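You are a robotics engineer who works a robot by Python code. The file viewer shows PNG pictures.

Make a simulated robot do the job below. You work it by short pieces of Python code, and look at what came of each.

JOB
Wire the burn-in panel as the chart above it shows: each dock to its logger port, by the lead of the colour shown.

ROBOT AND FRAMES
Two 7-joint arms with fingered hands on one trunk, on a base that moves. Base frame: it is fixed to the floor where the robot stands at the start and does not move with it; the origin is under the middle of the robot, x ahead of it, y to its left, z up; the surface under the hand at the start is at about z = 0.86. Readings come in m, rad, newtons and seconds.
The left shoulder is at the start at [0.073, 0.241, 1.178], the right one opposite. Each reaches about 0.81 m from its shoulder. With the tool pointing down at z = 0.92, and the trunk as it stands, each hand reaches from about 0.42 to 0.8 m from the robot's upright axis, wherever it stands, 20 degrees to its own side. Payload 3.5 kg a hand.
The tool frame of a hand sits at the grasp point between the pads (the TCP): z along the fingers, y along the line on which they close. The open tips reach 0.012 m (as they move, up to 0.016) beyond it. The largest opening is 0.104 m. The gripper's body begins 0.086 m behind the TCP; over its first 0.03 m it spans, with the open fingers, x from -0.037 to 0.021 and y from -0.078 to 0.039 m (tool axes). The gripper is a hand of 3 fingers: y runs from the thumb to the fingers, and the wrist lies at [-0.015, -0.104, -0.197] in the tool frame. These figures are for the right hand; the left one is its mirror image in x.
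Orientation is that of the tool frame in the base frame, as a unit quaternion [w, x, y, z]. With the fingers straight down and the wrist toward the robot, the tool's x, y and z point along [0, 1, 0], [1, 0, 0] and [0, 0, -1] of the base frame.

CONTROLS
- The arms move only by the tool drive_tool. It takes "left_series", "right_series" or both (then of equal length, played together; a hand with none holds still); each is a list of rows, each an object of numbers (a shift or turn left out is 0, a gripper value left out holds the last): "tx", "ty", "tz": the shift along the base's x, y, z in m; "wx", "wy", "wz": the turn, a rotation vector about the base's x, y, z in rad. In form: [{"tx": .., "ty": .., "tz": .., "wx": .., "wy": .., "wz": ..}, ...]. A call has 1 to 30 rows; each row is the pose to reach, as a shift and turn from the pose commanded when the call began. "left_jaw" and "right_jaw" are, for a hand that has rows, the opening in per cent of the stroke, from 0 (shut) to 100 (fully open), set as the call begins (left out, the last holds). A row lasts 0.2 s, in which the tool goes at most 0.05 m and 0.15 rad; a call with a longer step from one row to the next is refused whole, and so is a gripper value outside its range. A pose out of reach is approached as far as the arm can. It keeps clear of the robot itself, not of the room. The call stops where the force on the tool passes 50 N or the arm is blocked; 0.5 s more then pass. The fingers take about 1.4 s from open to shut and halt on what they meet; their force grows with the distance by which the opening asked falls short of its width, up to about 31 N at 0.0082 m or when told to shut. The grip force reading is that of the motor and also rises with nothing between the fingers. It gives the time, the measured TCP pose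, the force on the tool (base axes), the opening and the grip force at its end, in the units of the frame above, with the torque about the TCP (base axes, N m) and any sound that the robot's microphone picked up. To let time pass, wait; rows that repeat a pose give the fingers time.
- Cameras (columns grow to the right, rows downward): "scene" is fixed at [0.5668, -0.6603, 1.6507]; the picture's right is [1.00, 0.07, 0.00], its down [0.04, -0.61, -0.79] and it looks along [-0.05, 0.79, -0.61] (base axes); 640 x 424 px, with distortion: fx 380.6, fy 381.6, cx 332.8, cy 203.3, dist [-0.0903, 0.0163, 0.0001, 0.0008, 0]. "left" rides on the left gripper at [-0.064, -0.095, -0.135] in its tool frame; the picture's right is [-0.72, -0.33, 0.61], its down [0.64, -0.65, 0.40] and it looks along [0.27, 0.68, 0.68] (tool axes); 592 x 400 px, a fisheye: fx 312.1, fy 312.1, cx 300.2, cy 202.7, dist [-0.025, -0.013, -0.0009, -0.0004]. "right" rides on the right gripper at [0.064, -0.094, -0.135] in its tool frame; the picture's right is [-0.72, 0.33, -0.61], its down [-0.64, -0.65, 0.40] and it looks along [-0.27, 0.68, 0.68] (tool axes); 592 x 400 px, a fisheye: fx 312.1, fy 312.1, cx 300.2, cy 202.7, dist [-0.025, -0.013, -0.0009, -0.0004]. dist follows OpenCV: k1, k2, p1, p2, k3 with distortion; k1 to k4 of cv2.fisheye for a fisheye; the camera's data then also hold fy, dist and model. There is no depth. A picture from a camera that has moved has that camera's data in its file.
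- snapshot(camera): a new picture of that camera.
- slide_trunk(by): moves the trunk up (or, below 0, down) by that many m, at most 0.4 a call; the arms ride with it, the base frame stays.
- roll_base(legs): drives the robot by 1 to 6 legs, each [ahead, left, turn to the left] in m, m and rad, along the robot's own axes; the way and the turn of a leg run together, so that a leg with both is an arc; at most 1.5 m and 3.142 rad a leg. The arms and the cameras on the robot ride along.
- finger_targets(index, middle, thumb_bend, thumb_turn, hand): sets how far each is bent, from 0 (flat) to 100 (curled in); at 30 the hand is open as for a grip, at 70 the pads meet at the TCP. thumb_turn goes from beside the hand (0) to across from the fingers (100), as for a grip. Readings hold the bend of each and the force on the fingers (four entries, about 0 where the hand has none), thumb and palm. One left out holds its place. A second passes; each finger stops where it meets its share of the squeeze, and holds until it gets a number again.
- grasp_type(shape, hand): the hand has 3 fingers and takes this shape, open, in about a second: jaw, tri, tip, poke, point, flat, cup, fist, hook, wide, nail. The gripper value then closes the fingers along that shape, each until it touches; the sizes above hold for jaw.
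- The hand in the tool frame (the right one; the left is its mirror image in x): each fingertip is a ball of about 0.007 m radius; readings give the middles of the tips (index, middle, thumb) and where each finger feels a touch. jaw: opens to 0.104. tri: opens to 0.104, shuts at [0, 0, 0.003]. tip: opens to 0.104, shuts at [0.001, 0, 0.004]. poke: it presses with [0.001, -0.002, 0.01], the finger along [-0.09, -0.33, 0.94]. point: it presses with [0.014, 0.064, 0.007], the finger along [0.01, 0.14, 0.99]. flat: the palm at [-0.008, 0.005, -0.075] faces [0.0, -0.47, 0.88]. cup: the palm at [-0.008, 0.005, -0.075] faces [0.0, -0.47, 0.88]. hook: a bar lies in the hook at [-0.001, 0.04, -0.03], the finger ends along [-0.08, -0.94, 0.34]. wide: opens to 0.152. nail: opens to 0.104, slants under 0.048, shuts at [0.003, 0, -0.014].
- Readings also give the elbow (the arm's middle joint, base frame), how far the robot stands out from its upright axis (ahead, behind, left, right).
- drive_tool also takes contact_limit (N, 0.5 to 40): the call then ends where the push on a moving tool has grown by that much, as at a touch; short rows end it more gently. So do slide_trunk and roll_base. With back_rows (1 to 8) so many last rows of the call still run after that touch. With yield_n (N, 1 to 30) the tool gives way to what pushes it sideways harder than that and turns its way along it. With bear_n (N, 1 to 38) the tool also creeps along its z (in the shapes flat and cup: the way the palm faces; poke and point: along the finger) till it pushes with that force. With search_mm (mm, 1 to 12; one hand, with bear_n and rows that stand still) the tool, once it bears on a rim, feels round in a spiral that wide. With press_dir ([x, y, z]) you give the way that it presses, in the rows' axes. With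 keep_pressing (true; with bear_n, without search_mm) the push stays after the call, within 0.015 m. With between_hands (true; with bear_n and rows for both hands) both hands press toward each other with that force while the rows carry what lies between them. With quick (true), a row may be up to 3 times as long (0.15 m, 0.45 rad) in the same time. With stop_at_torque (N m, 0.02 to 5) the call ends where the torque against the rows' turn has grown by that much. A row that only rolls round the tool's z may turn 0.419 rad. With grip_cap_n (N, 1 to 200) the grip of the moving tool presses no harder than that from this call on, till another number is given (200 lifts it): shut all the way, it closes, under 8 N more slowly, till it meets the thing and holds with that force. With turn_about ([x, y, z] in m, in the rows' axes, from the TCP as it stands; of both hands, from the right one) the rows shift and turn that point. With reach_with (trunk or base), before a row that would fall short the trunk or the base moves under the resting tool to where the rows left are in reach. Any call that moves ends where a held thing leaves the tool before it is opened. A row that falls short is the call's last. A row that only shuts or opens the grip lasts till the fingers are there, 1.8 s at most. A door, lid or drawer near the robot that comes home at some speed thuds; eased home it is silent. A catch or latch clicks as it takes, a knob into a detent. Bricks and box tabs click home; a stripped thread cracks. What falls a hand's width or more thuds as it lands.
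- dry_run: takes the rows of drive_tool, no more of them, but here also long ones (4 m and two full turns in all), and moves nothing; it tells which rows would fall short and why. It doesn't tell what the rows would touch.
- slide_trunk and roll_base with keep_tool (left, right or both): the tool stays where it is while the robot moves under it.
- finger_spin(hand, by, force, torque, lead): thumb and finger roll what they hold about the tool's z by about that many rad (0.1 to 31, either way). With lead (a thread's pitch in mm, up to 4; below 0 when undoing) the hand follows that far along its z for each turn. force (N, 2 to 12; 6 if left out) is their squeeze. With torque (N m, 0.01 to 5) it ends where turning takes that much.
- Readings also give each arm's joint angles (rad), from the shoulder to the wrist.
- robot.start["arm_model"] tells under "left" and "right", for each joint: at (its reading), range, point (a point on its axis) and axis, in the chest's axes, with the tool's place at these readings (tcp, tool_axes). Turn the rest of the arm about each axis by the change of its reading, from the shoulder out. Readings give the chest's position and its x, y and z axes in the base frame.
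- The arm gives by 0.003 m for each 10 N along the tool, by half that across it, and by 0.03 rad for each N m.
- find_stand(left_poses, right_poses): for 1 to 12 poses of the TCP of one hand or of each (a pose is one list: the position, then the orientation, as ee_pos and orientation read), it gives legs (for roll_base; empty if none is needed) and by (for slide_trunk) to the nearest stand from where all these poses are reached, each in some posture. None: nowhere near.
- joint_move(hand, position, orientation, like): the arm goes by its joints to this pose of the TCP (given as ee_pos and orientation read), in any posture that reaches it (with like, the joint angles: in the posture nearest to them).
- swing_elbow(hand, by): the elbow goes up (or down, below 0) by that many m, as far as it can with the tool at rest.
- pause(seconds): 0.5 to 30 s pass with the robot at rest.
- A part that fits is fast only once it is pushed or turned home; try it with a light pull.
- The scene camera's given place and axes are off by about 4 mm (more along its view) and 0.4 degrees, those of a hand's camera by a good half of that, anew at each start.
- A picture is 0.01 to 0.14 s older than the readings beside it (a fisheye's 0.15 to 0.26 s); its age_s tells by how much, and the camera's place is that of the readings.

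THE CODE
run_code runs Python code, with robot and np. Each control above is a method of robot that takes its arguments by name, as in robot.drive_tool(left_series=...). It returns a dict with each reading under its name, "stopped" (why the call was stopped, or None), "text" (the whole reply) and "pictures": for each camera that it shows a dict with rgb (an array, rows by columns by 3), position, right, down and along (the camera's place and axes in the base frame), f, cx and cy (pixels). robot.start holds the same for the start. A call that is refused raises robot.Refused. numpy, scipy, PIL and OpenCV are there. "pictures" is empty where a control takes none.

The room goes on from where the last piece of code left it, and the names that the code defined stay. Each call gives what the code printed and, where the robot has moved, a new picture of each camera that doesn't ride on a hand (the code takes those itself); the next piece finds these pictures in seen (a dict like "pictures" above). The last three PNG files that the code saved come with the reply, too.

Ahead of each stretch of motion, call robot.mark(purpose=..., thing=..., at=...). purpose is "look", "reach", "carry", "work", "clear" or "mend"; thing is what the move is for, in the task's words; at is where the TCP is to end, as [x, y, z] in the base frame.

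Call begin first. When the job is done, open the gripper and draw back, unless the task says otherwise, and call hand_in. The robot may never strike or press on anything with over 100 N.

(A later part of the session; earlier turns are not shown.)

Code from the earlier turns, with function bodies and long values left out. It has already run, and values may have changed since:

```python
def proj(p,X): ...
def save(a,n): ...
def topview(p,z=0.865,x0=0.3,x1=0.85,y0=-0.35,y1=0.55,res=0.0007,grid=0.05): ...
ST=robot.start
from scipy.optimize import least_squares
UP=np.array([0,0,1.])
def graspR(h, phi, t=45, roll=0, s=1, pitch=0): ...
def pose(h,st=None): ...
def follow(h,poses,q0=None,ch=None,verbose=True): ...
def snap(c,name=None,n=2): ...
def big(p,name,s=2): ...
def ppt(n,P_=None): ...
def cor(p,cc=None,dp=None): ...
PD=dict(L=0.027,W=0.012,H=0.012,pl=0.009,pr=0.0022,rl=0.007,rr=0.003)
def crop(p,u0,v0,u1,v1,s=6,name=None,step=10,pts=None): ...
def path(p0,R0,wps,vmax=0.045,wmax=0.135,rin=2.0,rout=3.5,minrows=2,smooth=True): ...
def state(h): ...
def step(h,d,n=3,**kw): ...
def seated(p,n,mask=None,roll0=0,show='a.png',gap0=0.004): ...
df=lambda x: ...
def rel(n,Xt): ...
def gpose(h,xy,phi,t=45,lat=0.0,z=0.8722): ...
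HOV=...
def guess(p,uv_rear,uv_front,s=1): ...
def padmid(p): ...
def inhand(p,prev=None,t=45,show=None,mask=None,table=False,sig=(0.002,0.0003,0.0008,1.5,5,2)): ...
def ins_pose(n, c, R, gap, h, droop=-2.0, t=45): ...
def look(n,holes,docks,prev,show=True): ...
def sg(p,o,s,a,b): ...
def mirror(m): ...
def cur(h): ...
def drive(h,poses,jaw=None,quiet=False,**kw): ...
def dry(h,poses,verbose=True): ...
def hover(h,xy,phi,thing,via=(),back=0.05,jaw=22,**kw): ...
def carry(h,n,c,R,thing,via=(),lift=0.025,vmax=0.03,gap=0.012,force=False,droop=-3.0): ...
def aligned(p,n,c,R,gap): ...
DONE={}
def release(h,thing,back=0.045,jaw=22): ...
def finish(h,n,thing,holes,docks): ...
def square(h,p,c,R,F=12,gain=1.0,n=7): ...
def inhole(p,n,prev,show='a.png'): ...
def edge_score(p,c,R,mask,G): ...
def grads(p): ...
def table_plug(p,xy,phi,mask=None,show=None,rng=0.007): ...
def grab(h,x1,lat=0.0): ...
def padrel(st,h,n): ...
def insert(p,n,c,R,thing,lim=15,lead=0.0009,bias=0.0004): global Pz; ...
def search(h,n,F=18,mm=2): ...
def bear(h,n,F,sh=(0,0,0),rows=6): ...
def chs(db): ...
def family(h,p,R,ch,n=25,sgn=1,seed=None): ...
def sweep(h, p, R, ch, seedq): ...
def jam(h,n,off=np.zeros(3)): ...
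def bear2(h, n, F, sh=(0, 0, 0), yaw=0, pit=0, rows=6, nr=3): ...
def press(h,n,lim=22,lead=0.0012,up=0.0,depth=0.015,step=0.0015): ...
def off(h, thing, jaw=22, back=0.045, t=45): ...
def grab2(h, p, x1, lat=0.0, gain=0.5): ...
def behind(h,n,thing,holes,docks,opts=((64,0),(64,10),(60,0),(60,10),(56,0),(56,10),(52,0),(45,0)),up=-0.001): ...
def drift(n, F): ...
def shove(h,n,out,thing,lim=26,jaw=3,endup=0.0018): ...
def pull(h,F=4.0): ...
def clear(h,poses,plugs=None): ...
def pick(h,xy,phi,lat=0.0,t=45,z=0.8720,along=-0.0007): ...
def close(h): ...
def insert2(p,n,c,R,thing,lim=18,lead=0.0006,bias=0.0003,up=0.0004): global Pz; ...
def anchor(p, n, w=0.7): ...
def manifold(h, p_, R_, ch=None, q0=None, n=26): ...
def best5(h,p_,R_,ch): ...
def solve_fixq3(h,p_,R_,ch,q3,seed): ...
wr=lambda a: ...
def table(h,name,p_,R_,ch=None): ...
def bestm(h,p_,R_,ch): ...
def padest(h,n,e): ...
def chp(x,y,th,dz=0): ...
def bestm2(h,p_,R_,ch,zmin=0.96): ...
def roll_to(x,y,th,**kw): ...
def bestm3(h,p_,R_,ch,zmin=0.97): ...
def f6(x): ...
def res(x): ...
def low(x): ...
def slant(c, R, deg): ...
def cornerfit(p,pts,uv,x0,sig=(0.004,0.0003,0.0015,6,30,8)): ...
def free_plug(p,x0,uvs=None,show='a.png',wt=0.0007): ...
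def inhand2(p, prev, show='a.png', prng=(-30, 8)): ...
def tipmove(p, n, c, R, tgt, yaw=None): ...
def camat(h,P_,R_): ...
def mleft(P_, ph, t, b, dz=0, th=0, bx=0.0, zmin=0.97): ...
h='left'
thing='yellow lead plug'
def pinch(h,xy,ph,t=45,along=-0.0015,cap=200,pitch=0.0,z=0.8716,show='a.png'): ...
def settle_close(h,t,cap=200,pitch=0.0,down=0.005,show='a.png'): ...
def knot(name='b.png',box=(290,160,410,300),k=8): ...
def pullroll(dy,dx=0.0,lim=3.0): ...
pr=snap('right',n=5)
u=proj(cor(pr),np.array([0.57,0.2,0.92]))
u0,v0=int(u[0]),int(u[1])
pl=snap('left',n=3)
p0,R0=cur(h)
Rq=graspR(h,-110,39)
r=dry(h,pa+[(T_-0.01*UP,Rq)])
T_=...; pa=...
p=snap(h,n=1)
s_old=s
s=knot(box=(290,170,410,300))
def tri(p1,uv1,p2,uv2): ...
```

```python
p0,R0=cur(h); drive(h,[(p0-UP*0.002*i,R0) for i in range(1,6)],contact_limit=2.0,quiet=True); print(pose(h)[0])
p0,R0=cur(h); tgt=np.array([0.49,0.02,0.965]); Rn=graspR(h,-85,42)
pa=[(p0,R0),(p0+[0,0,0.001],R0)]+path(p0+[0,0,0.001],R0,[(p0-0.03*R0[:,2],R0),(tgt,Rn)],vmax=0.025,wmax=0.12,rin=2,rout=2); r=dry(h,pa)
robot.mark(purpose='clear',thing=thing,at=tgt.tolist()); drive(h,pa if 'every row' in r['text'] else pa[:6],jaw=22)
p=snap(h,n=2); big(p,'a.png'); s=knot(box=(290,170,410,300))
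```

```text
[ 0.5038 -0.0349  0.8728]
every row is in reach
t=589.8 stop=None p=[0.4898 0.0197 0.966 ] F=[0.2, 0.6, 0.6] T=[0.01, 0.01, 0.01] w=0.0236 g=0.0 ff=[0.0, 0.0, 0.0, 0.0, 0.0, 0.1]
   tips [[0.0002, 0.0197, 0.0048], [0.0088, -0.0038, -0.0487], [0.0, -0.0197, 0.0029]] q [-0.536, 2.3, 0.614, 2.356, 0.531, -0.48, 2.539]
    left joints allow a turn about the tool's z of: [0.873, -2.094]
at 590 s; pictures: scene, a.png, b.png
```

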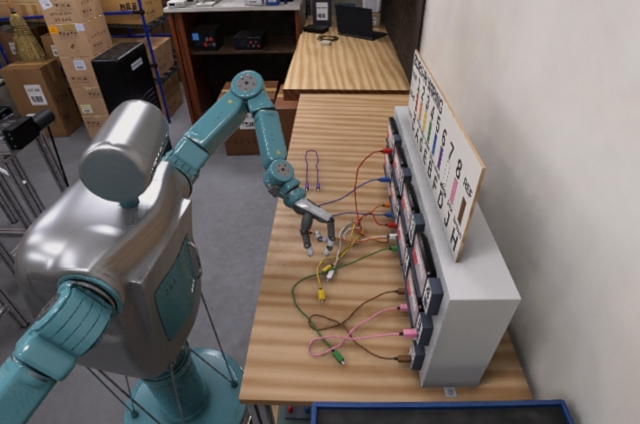

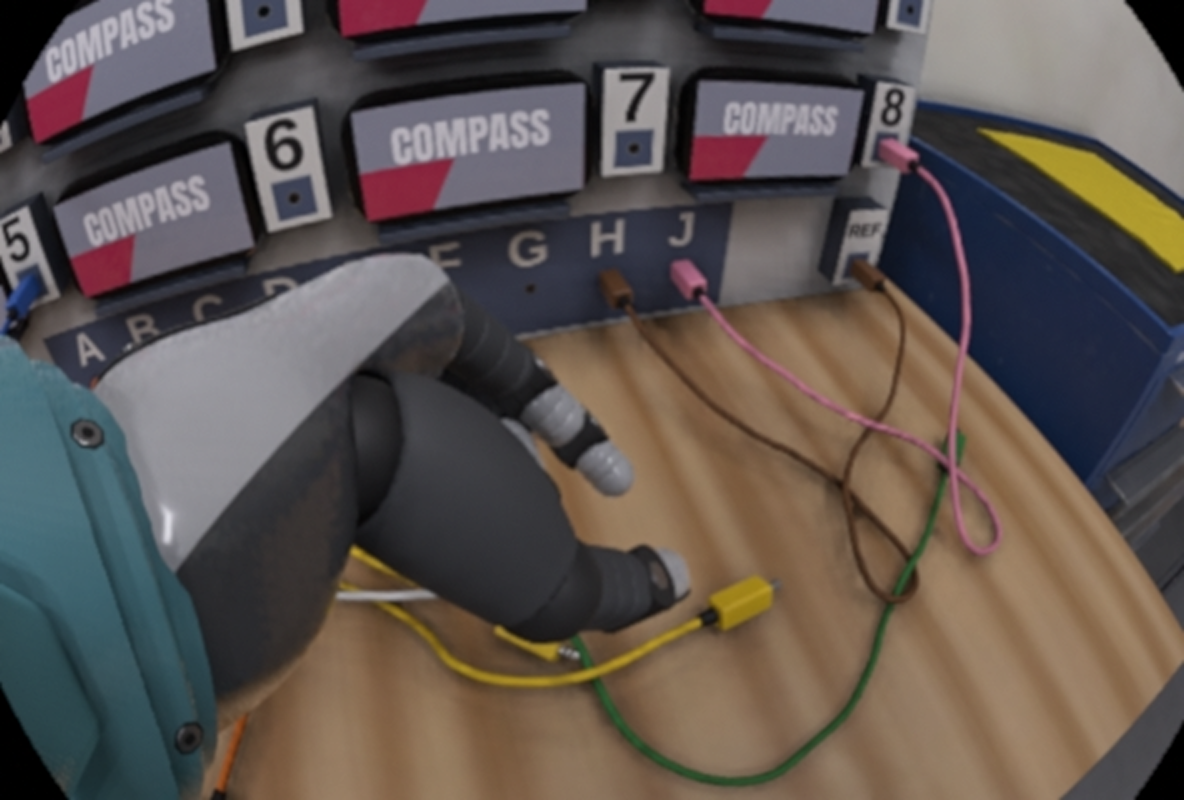

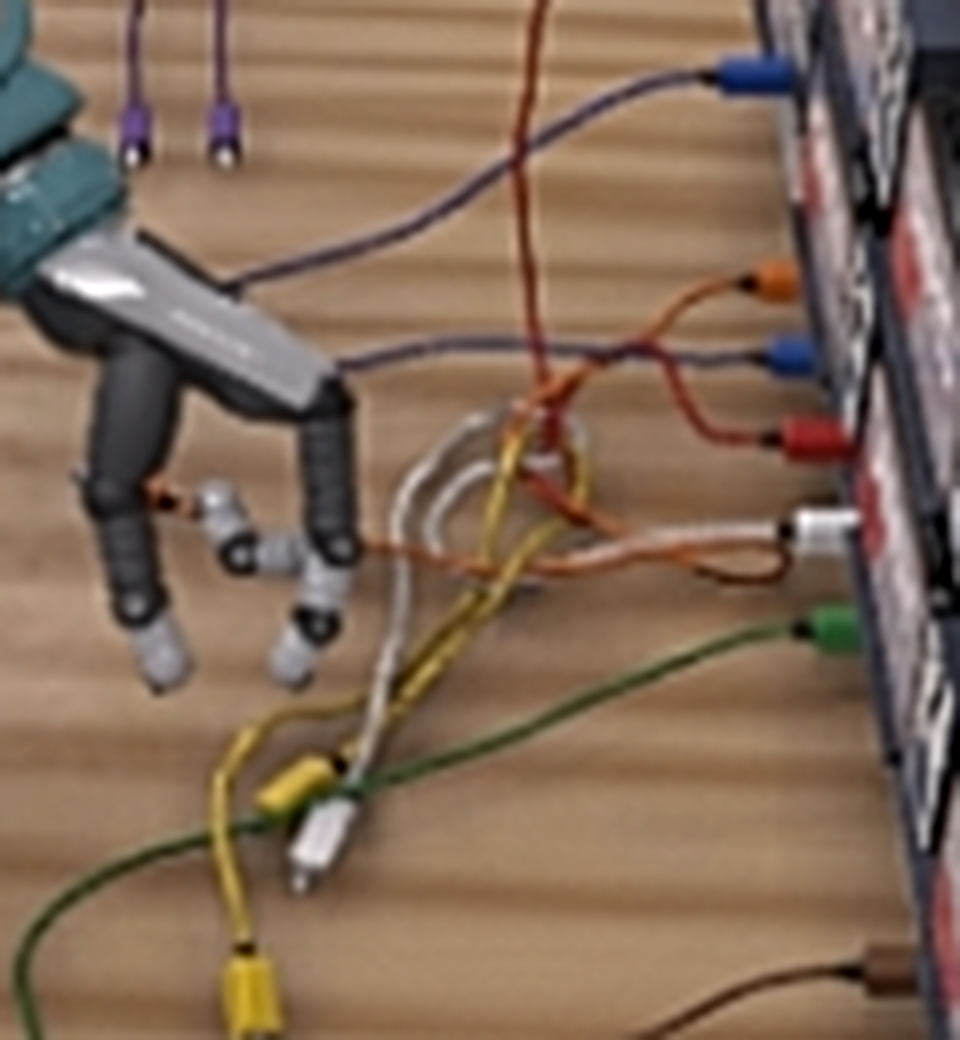

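```python
pts_=np.array([[0.60,0.20,0.875],[0.65,0.27,0.89],[0.55,0.17,0.87],[0.66,0.15,0.87]]); p0,R0=cur(h)
for T_,ph_,t_ in(([0.50,0.27,0.96],-50,42),([0.52,0.29,0.96],-60,42),([0.48,0.27,0.96],-40,42),([0.53,0.30,0.95],-70,40),([0.50,0.30,0.95],-60,45)):
    T_=np.array(T_); Rl=graspR(h,ph_,t_); q=camat(h,T_,Rl); print(T_,ph_,t_,[np.round(proj(q,X)).tolist() for X in pts_])
    pa=path(p0,R0,[(T_,Rl)]); dry(h,pa); follow(h,pa)
```

```text
[0.5  0.27 0.96] -50 42 [[411.0, 253.0], [356.0, 191.0], [432.0, 307.0], [456.0, 227.0]]
every row is in reach
  max err 0.0000 min margin 0.10 end q [-0.06  1.21  0.46  2.34  0.91 -1.13  1.59] elbow [0.097 0.441 1.004]
[0.52 0.29 0.96] -60 42 [[415.0, 259.0], [350.0, 201.0], [445.0, 310.0], [451.0, 224.0]]
every row is in reach
  max err 0.0000 min margin 0.15 end q [-0.02  1.25  0.45  2.12  1.18 -0.98  1.23] elbow [0.103 0.444 1.014]
[0.48 0.27 0.96] -40 42 [[430.0, 254.0], [386.0, 188.0], [443.0, 308.0], [479.0, 236.0]]
every row is in reach
  max err 0.0000 min margin 0.00 end q [-0.07  1.18  0.47  2.48  0.75 -1.32  1.83] elbow [0.093 0.438 0.996]
[0.53 0.3  0.95] -70 40 [[417.0, 243.0], [341.0, 194.0], [457.0, 289.0], [444.0, 203.0]]
every row is in reach
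  max err 0.0000 min margin 0.16 end q [ 0.11  1.29  0.29  1.95  1.43 -0.92  0.87] elbow [0.118 0.446 1.024]
[0.5  0.3  0.95] -60 45 [[421.0, 243.0], [358.0, 187.0], [451.0, 292.0], [453.0, 214.0]]
every row is in reach
  max err 0.0000 min margin 0.14 end q [-0.11  1.08  0.59  2.15  1.21 -1.02  1.1 ] elbow [0.08  0.428 0.973]
at 590 s; pictures: scene
```

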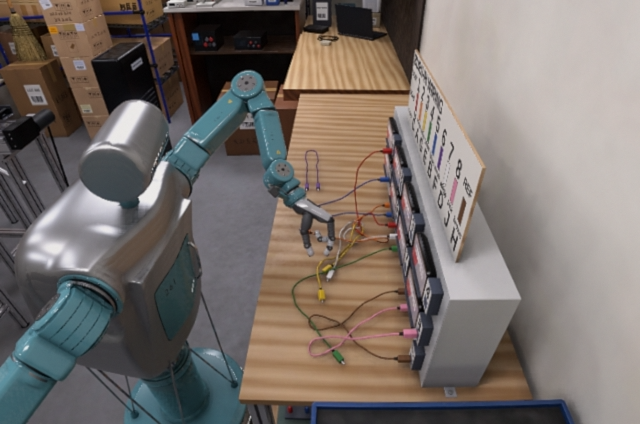

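```python
T_=np.array([0.503,0.285,0.96]); Rl=graspR(h,-57,42); pa=path(p0,R0,[(T_,Rl)],vmax=0.03); r=dry(h,pa)
if 'every row' in r['text']:
    robot.mark(purpose='look',thing='tangle of leads',at=T_.tolist()); drive(h,pa); print(ST['left_elbow']); p=snap(h,n=6); big(p,'a.png'); crop(p,340,160,520,340,7,'b.png')
```

```text
every row is in reach
t=592.5 stop=None p=[0.504  0.2836 0.9616] F=[0.1, -0.5, -0.2] T=[0.0, 0.01, -0.01] w=0.0236 g=0.1 ff=[0.0, 0.0, 0.0, 0.0, 0.0, 0.0]
   tips [[0.0002, 0.0197, 0.0048], [0.0088, -0.0038, -0.0487], [0.0, -0.0197, 0.0029]] q [0.36, 2.046, -0.48, 2.227, 0.7, -0.272, 2.241]
    left joints allow a turn about the tool's z of: [6.283, -0.524]
[0.1052, 0.4291, 1.2309]
at 593 s; pictures: scene, a.png, b.png
```

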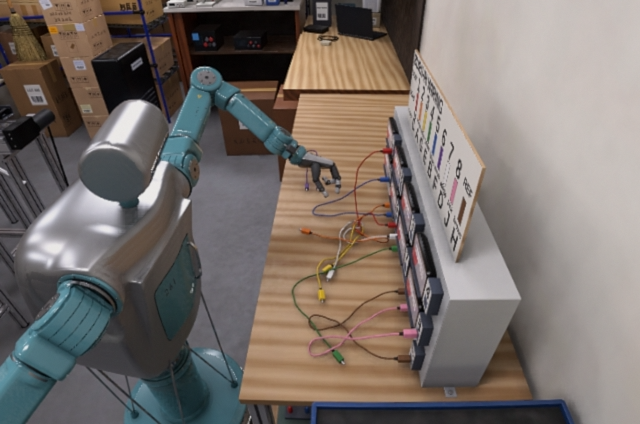

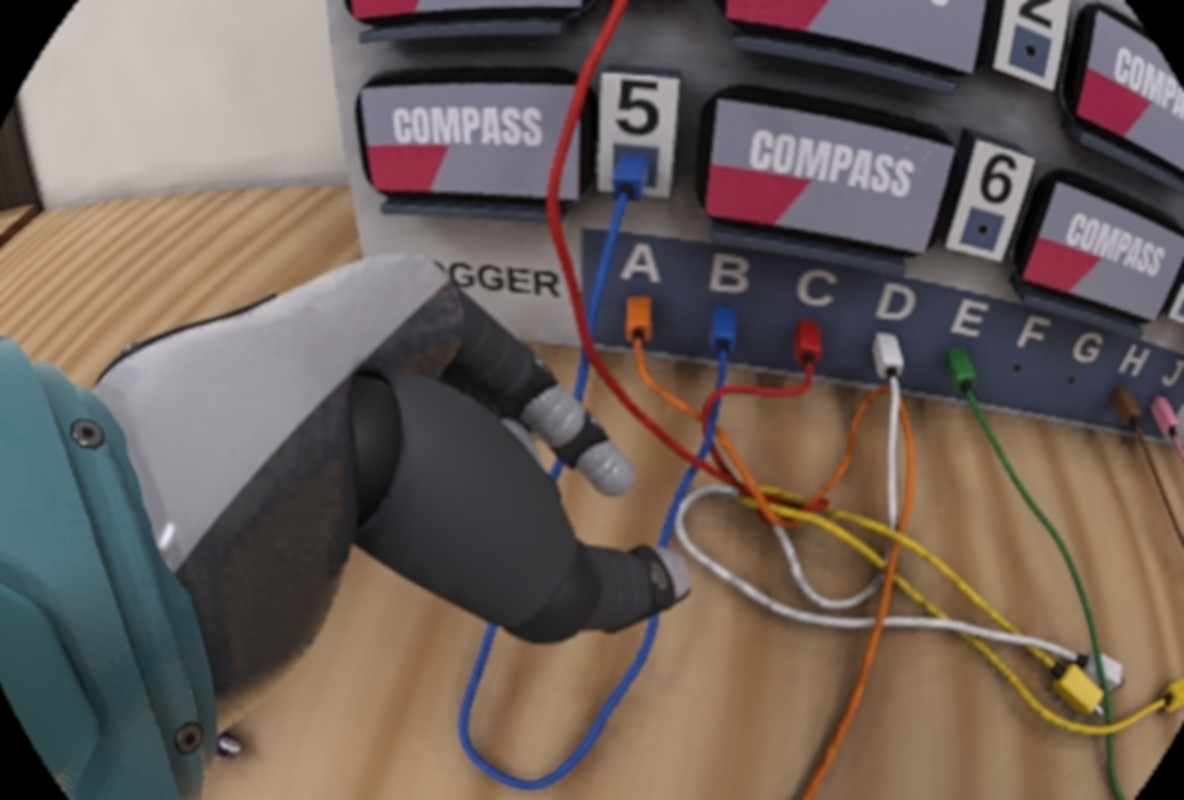

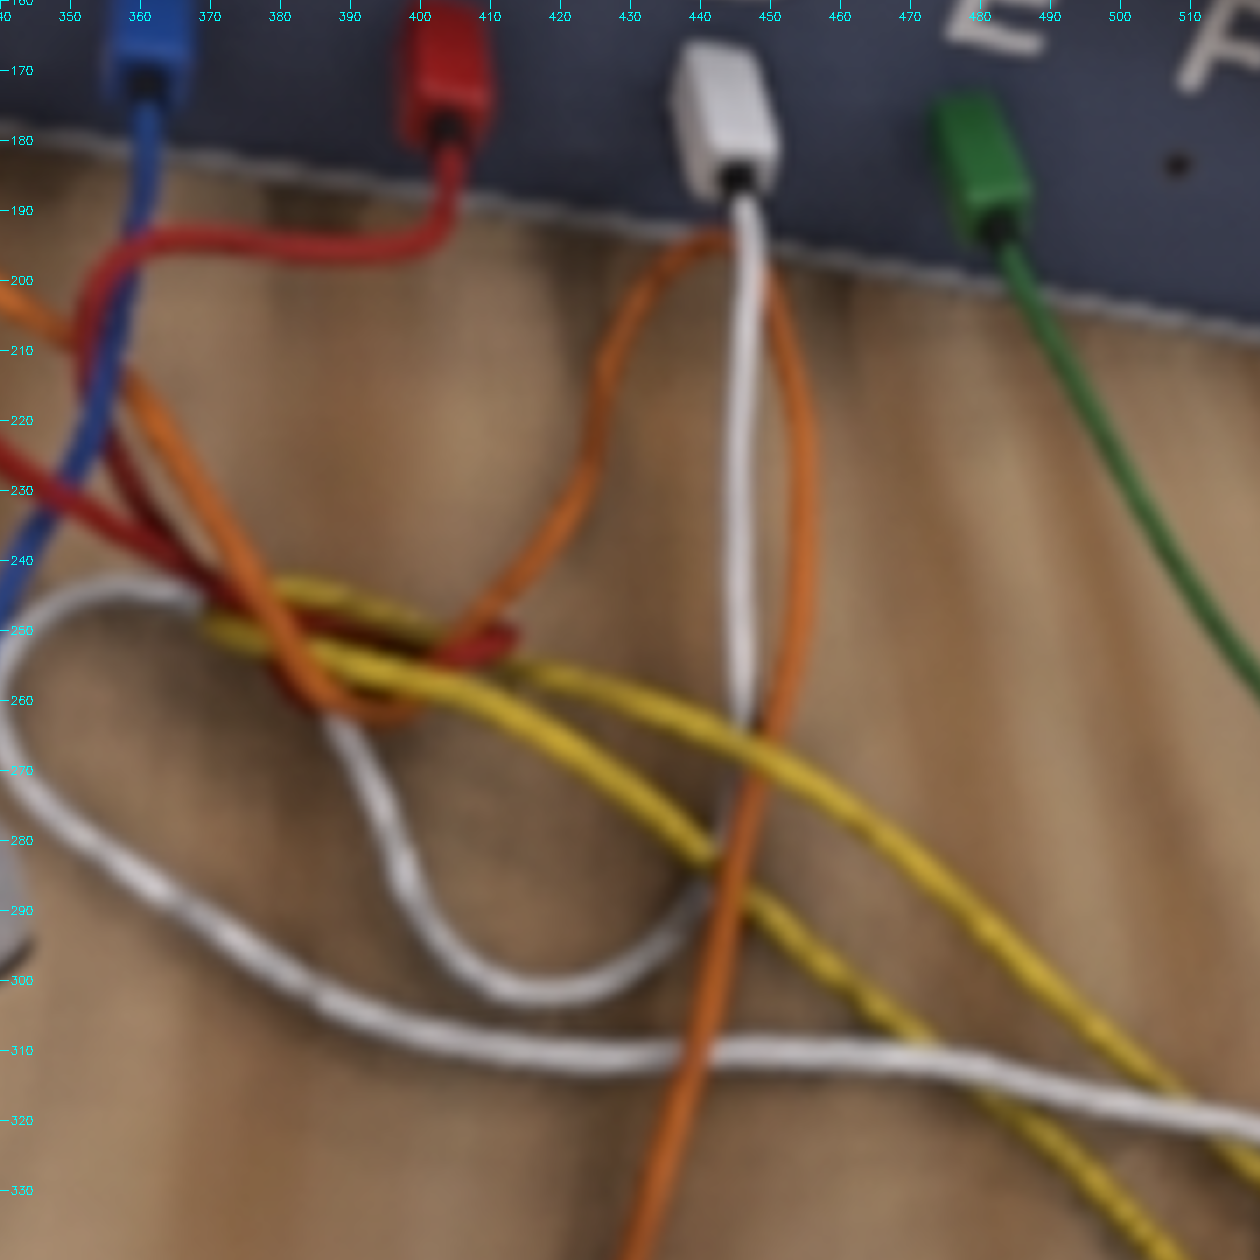

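```python
pK=p; crop(p,505,305,592,385,13,'a.png',step=5)
s=snap('scene',n=8); save(topview(cor(s),z=0.867,x0=0.38,x1=0.72,y0=-0.27,y1=0.2,res=0.0004,grid=0.02),'b.png')
pr=snap('right',n=5); crop(pr,0,150,130,290,8,'c.png')
```

```text
at 593 s; pictures: a.png, b.png, c.png
```

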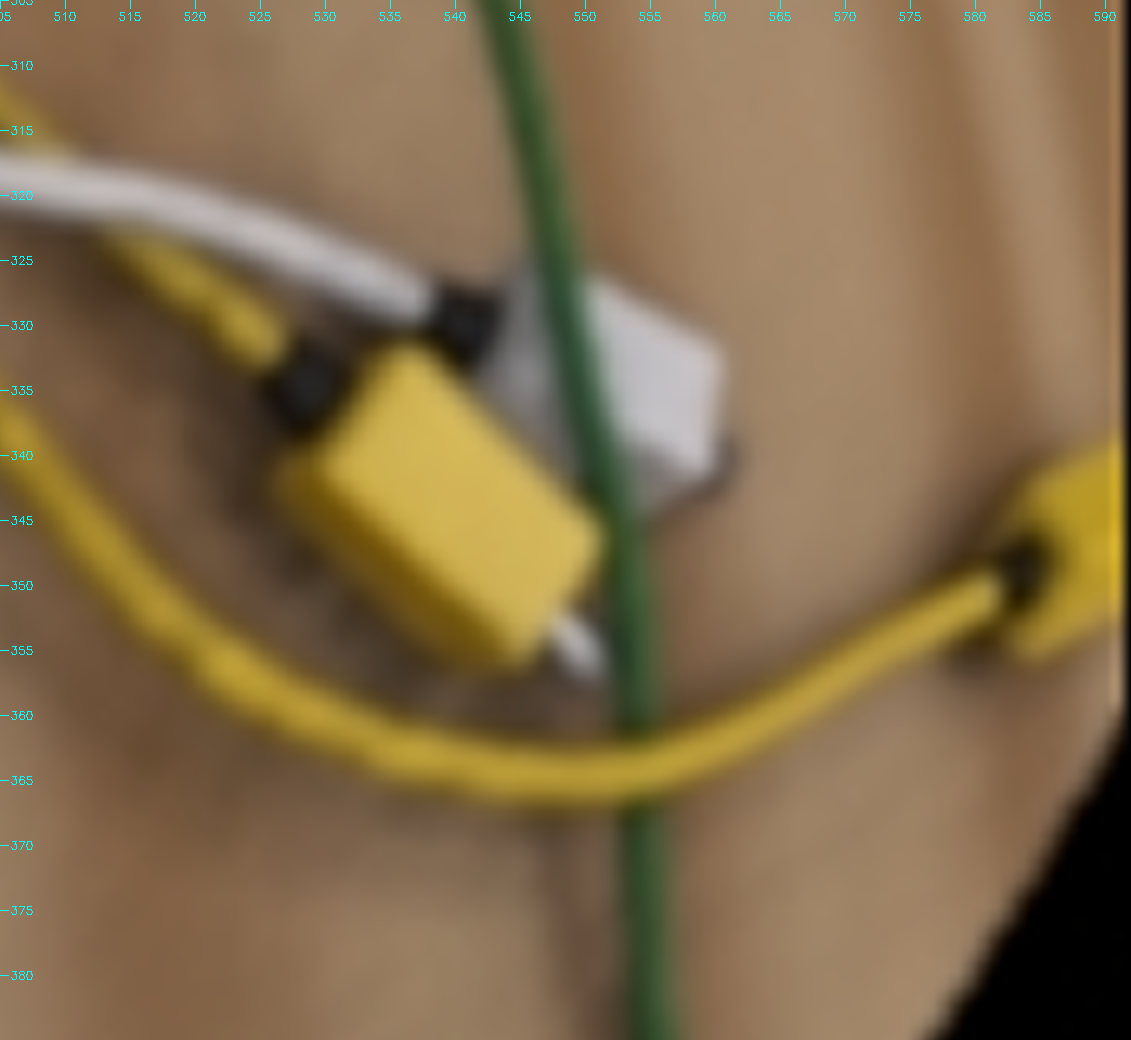

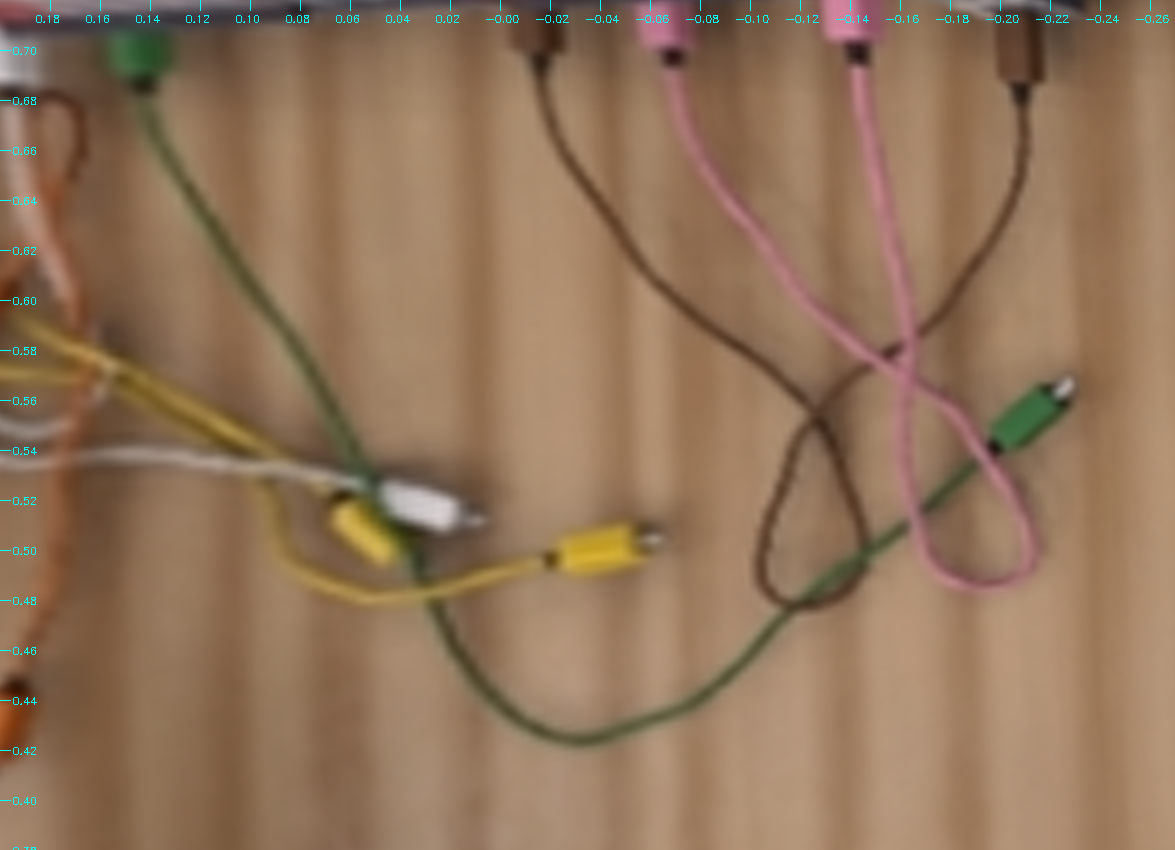

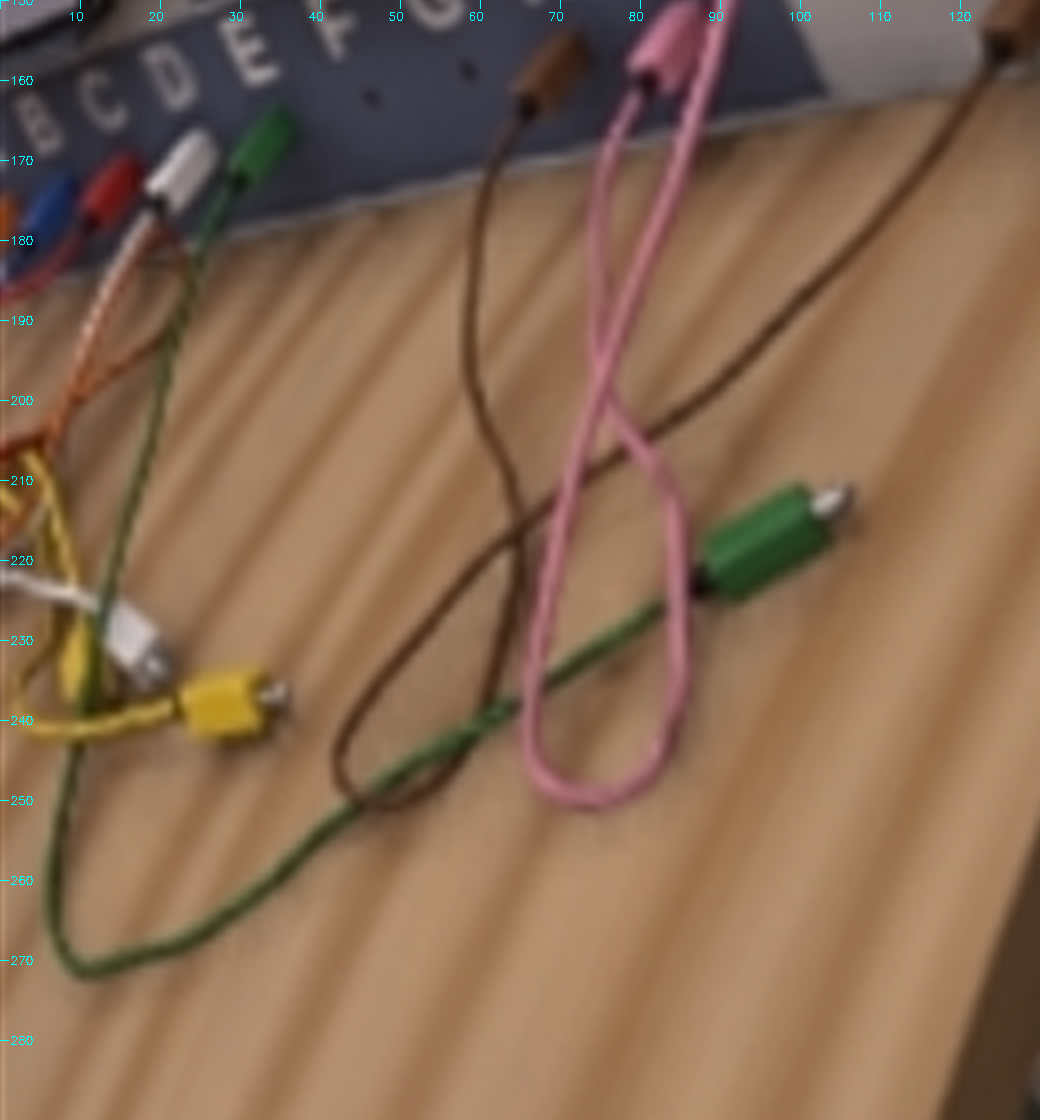

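```python
ps=snap('scene'); big(ps,'a.png'); pl_=snap('left'); big(pl_,'b.png'); knot()
print(PD, HOV)
print({k:v for k,v in ST.items() if k!='text' and k!='pictures'})
```

```text
{'L': 0.0267, 'W': 0.012, 'H': 0.012, 'pl': 0.0095, 'pr': 0.0025, 'rl': 0.007, 'rr': 0.003} {'left': array([[False, False, False, ..., False, False, False],
       [False, False, False, ..., False, False, False],
       [False, False, False, ..., False, False, False],
       ...,
       [ True,  True,  True, ..., False, False, False],
       [ True,  True,  True, ..., False, False, False],
       [ True,  True,  True, ..., False, False, False]], shape=(400, 592)), 'right': array([[False, False, False, ..., False, False, False],
       [False, False, False, ..., False, False, False],
       [False, False, False, ..., False, False, False],
       ...,
       [False, False, False, ...,  True,  True,  True],
       [False, False, False, ..., False, False, False],
       [False, False, False, ..., False, False, False]], shape=(400, 592))}
{'stopped': None, 't': 592.5, 'left_ee_pos': [0.504, 0.2836, 0.9616], 'left_orientation': [0.316, 0.444, 0.82, -0.172], 'left_contact_force': [0.1, -0.5, -0.2], 'left_wrist_torque': [0.0, 0.01, -0.01], 'left_width': 0.0236, 'left_grip_force': 0.1, 'left_shape': 'tip', 'left_bend': [61.0, 93.0, 61.0, 100.0], 'left_finger forces': [0.0, 0.0, 0.0, 0.0, 0.0, 0.0], 'left_fingertips': [[0.0002, 0.0197, 0.0048], [0.0088, -0.0038, -0.0487], [0.0, -0.0197, 0.0029]], 'left_joint angles': [0.36, 2.046, -0.48, 2.227, 0.7, -0.272, 2.241], 'left_elbow': [0.1052, 0.4291, 1.2309], 'right_ee_pos': [0.3676, -0.5558, 1.0102], 'right_orientation': [-0.225, 0.748, 0.544, 0.307], 'right_contact_force': [0.4, -0.8, -0.7], 'right_wrist_torque': [-0.02, 0.01, -0.02], 'right_width': 0.0259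, 'right_grip_force': 0.0, 'right_shape': 'tip', 'right_bend': [60.0, 93.0, 60.0, 100.0], 'right_finger forces': [0.0, 0.0, 0.1, 0.1, 0.0, 0.0], 'right_fingertips': [[-0.0003, 0.0186, 0.004], [-0.009, -0.0035, -0.0477], [-0.0001, -0.0192, 0.0024]], 'right_joint angles': [2.409, 2.152, -1.723, 1.99, -1.201, 1.222, -2.7], 'right_elbow': [-0.0207, -0.589, 1.0202], 'trunk travel left (down, up)': [-0.202, 0.552], 'robot x, y, heading': [-0.0034, -0.0842, -0.002], 'stands out': [0.536, 0.24, 0.588, 0.634], 'chest position': [0.0751, -0.0841, 1.1074], 'chest axes': [[0.9756, -0.0033, -0.2196], [0.0033, 1.0, -0.0001], [0.2196, -0.0007, 0.9756]], 'arm_model': {'left': {'at': [2.35515, 0.81071, -1.113, 1.37462, 1.46835, -2.0101, 0.54018], 'range': [[-1.15192, 2.96706], [-0.40143, 2.56563], [-2.56563, 2.56563], [0.03491, 2.51327], [-2.86234, 2.86234], [-2.00713, 2.00713], [-3.00197, 3.00197]], 'point': [[0.02, 0.1735, 0.0], [0.02, 0.2405, 0.0], [0.0641, 0.3061, 0.044], [0.1713, 0.4414, 0.169], [0.2056, 0.4238, 0.2543], [0.2511, 0.3358, 0.4156], [0.2904, 0.3358, 0.3771]], 'axis': [[0.0, -1.0, 0.0], [-0.7064, 0.0, 0.7078], [-0.4877, -0.7248, -0.4867], [0.8604, -0.3045, -0.4086], [-0.2402, 0.4649, -0.8522], [-0.3591, -0.8581, -0.3669], [-0.7141, -0.0005, 0.7]], 'slides': [False, False, False, False, False, False, False], 'tcp': [0.3838, 0.3208, 0.2361], 'tool_axes': [[-0.0011, 1.0, -0.0004], [0.9888, 0.0011, 0.149], [0.149, -0.0002, -0.9888]]}, 'right': {'at': [2.37574, 0.12043, -1.32802, 0.86027, -1.72369, 1.76243, -2.41414], 'range': [[-1.15192, 2.96706], [-0.40143, 2.56563], [-2.56563, 2.56563], [0.03491, 2.51327], [-2.86234, 2.86234], [-2.00713, 2.00713], [-3.00197, 3.00197]], 'point': [[0.02, -0.1735, 0.0], [0.02, -0.2405, 0.0], [0.0823, -0.2514, 0.0647], [0.2249, -0.2491, 0.223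], [0.2753, -0.2116, 0.2924], [0.347, -0.0882, 0.4167], [0.3863, -0.0882, 0.3782]], 'axis': [[0.0, -1.0, 0.0], [0.7208, 0.0, -0.6932], [0.6881, -0.1201, 0.7156], [-0.7197, -0.2387, 0.652], [0.3787, 0.6522, 0.6567], [-0.4656, 0.7475, -0.4738], [0.7131, -0.0002, -0.701]], 'slides': [False, False, False, False, False, False, False], 'tcp': [0.4795, -0.0731, 0.2371], 'tool_axes': [[0.0008, 1.0, 0.0005], [0.989, -0.0008, 0.1477], [0.1477, 0.0004, -0.989]]}}, "left joints allow a turn about the tool's z of": [6.283, -0.524], 'left_mean force': [-0.04, 0.3, 0.59], 'right_mean force': [-0.03, 0.1, -0.1], 'left_touch': [[-0.0005, 0.0062, 0.003], None, [-0.0012, -0.007, 0.0027]], 'stopped in row 11 (left hand)': "the force on the tool changed by as much as was asked; the commanded pose now lies on the row's line, as far along as the tool got", 'stopped in row 8 (left hand)': "the force on the tool changed by as much as was asked; the commanded pose now lies on the row's line, as far along as the tool got", 'heard': 'snap', 'stopped in row 15 (left hand)': "the force on the tool changed by as much as was asked; the commanded pose now lies on the row's line, as far along as the tool got", "right joints allow a turn about the tool's z of": [1.745, -0.175], 'right_touch': [[0.0005, 0.008, 0.0034], None, [0.001, -0.0048, 0.002]], 'stopped in row 12 (right hand)': "the force on the tool changed by as much as was asked; the commanded pose now lies on the row's line, as far along as the tool got", 'stopped in row 13 (right hand)': "the force on the tool changed by as much as was asked; the commanded pose now lies on the row's line, as far along as the tool got", 'the right tool went since the first touch': [0.0007, 0.0015, 0.0017], 'stopped in row 14 (right hand)': "the force on the tool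 changed by as much as was asked; the commanded pose now lies on the row's line, as far along as the tool got", 'stopped in row 10 (right hand)': "the force on the tool changed by as much as was asked; the commanded pose now lies on the row's line, as far along as the tool got", 'stopped in row 15 (right hand)': "the force on the tool changed by as much as was asked; the commanded pose now lies on the row's line, as far along as the tool got", 'stopped in row 16 (right hand)': "the force on the tool changed by as much as was asked; the commanded pose now lies on the row's line, as far along as the tool got", 'stopped in row 11 (right hand)': "the force on the tool changed by as much as was asked; the commanded pose now lies on the row's line, as far along as the tool got", 'right hand out of reach, approached as far as the arm can': 'row 15 (row 15: joint 5 at its end (1 is at the shoulder); short by 0.008 m and 0.017 rad)', 'stopped in row 18 (right hand)': 'the held thing left the tool; the commanded pose is now the measured one', 'stopped in row 6 (right hand)': "the force on the tool changed by as much as was asked; the commanded pose now lies on the row's line, as far along as the tool got", 'stopped in row 7 (right hand)': "the force on the tool changed by as much as was asked; the commanded pose now lies on the row's line, as far along as the tool got", 'stopped in row 8 (right hand)': "the force on the tool changed by as much as was asked; the commanded pose now lies on the row's line, as far along as the tool got", 'stopped in row 4 (right hand)': "the force on the tool changed by as much as was asked; the commanded pose now lies on the row's line, as far along as the tool got", 'stopped in row 3 (left hand)': "the force on the tool changed by as much as was asked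; the commanded pose now lies on the row's line, as far along as the tool got", 'stopped in leg 1': "the force on the tool changed by as much as was asked; the commanded pose now lies on the row's line, as far along as the tool got", 'stopped in row 5 (left hand)': "the force on the tool changed by as much as was asked; the commanded pose now lies on the row's line, as far along as the tool got"}
at 593 s; pictures: a.png, b.png
```

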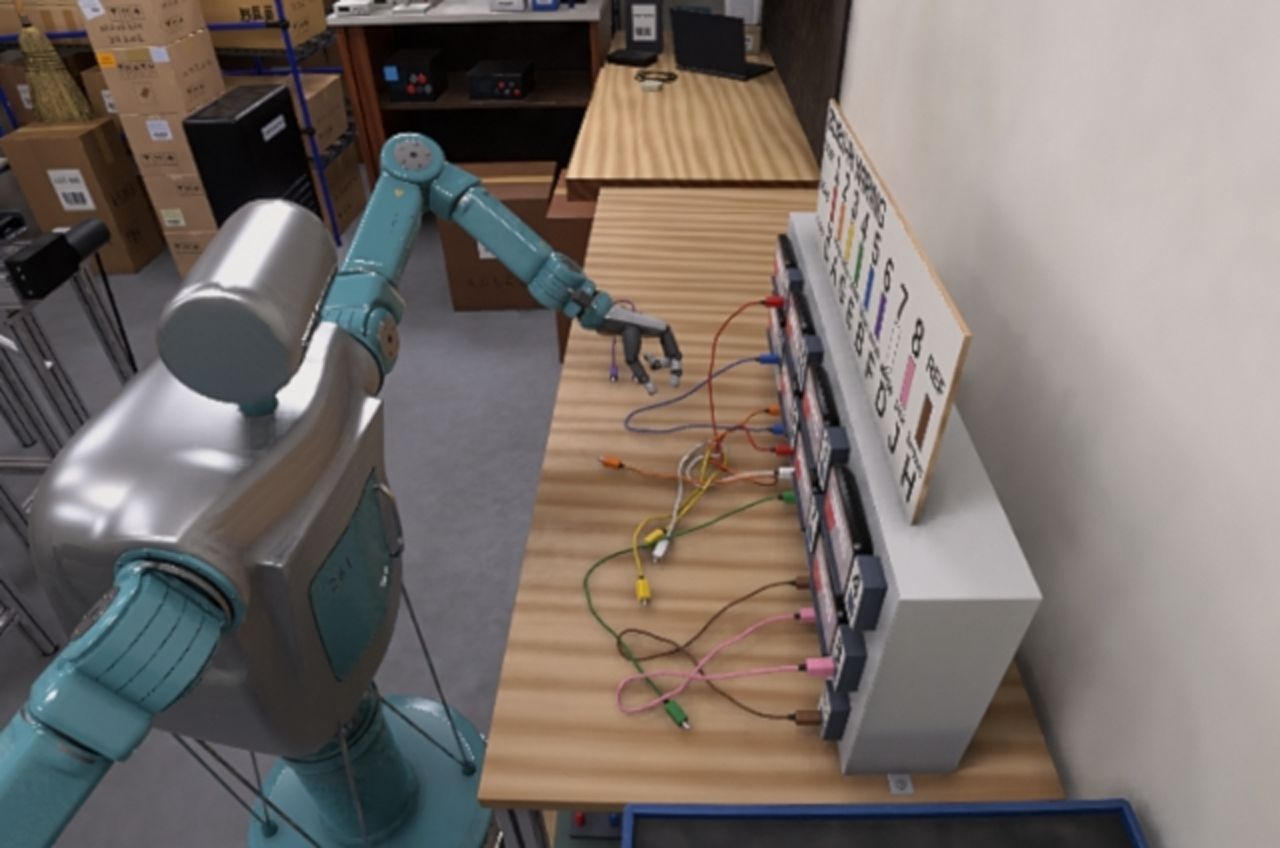

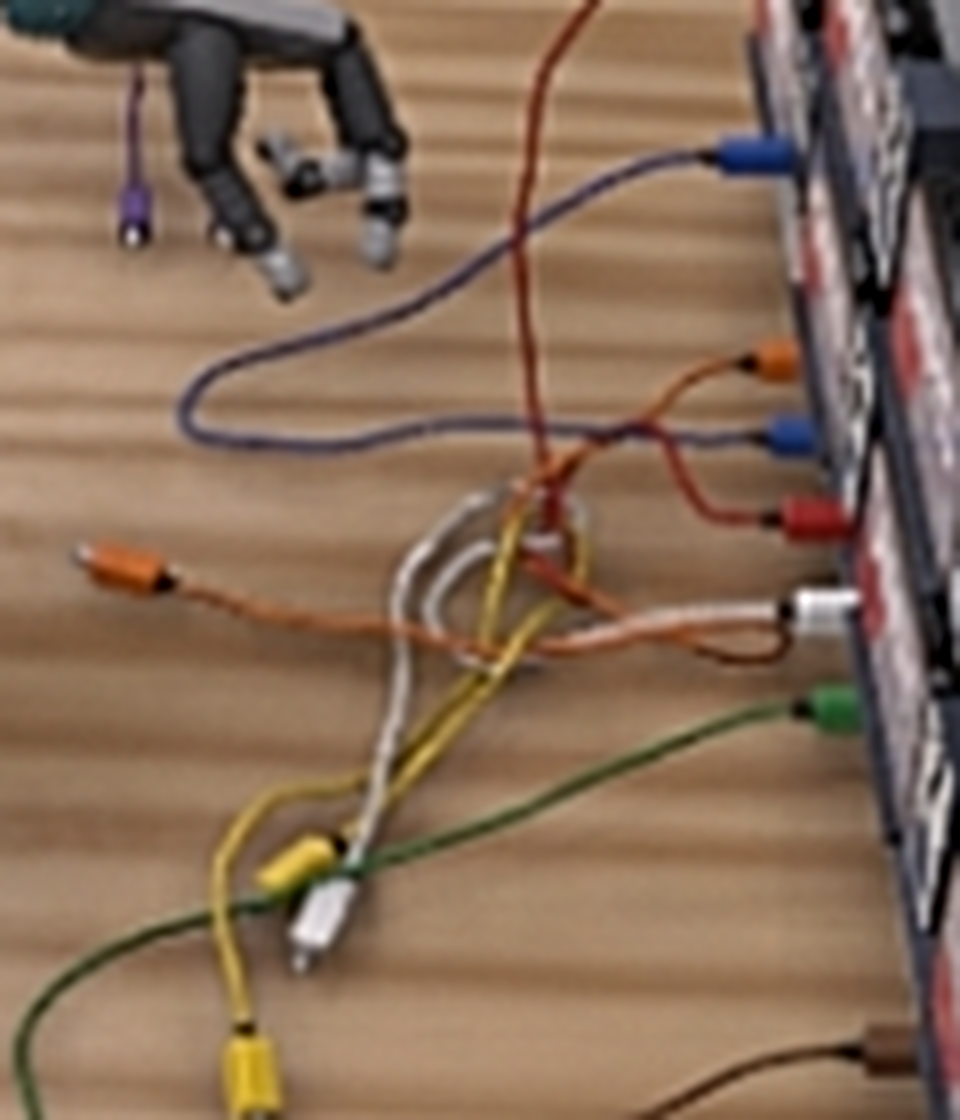

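```python
big(pl_,'b.png')
```

```text
at 593 s; pictures: b.png
```

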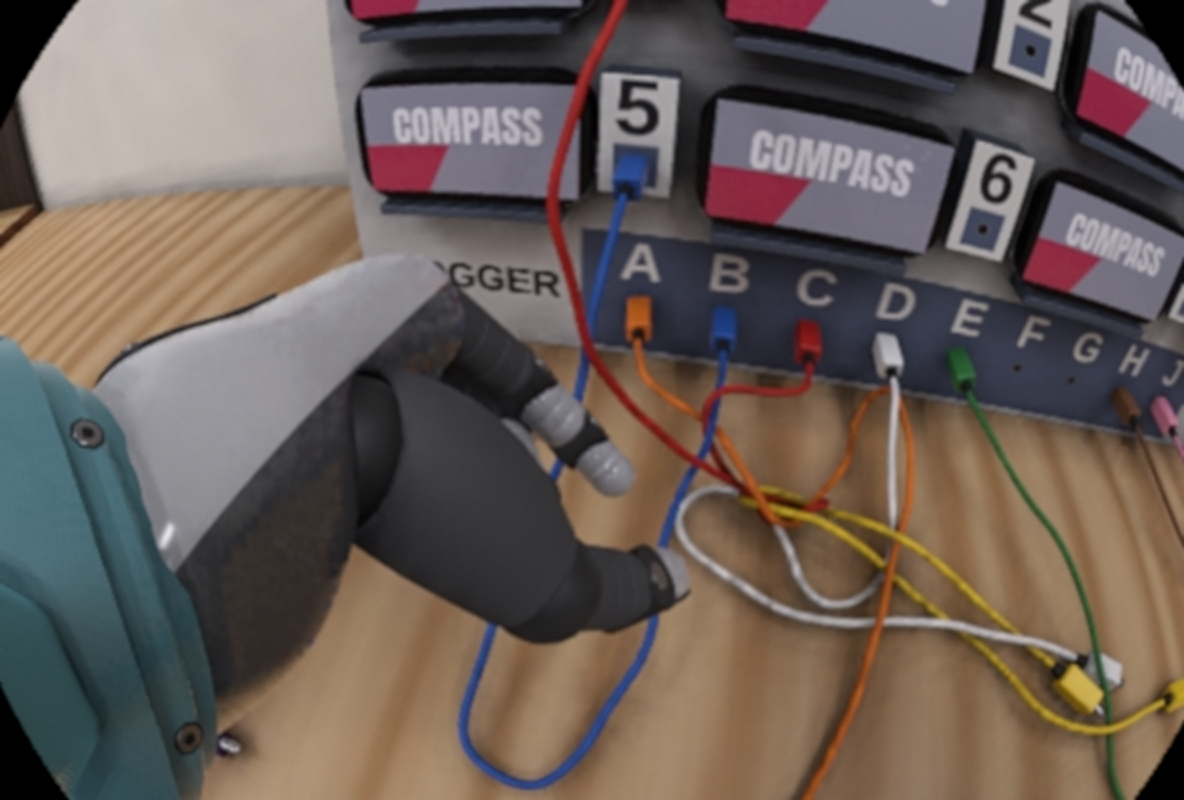

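```python
for n in 'ABCDEFGHJ12345678': print(n,ppt(n).round(4))
print(ppt('REF') if 'REF' in DONE else list(DONE))
s=snap('scene',n=4); save(topview(cor(s),z=0.866,x0=0.3,x1=0.8,y0=-0.35,y1=0.75,res=0.0008),'a.png'); big(pl_,'b.png')
```

```text
A [0.7002 0.3122 0.9   ]
B [0.7032 0.2623 0.9   ]
C [0.7062 0.2125 0.9   ]
D [0.7091 0.1626 0.9   ]
E [0.7121 0.1127 0.9   ]
F [0.7151 0.0628 0.9   ]
G [0.7181 0.013  0.9   ]
H [ 0.721  -0.0369  0.9   ]
J [ 0.724  -0.0868  0.9   ]
1 [0.6783 0.316  1.0946]
2 [0.689  0.1363 1.0946]
3 [ 0.6998 -0.0434  1.0946]
4 [ 0.7105 -0.2231  1.0946]
5 [0.6783 0.316  0.9947]
6 [0.689  0.1363 0.9947]
7 [ 0.6998 -0.0434  0.9947]
8 [ 0.7105 -0.2231  0.9947]
[ 0.7105 -0.2231  0.8999]
at 593 s; pictures: a.png, b.png
```

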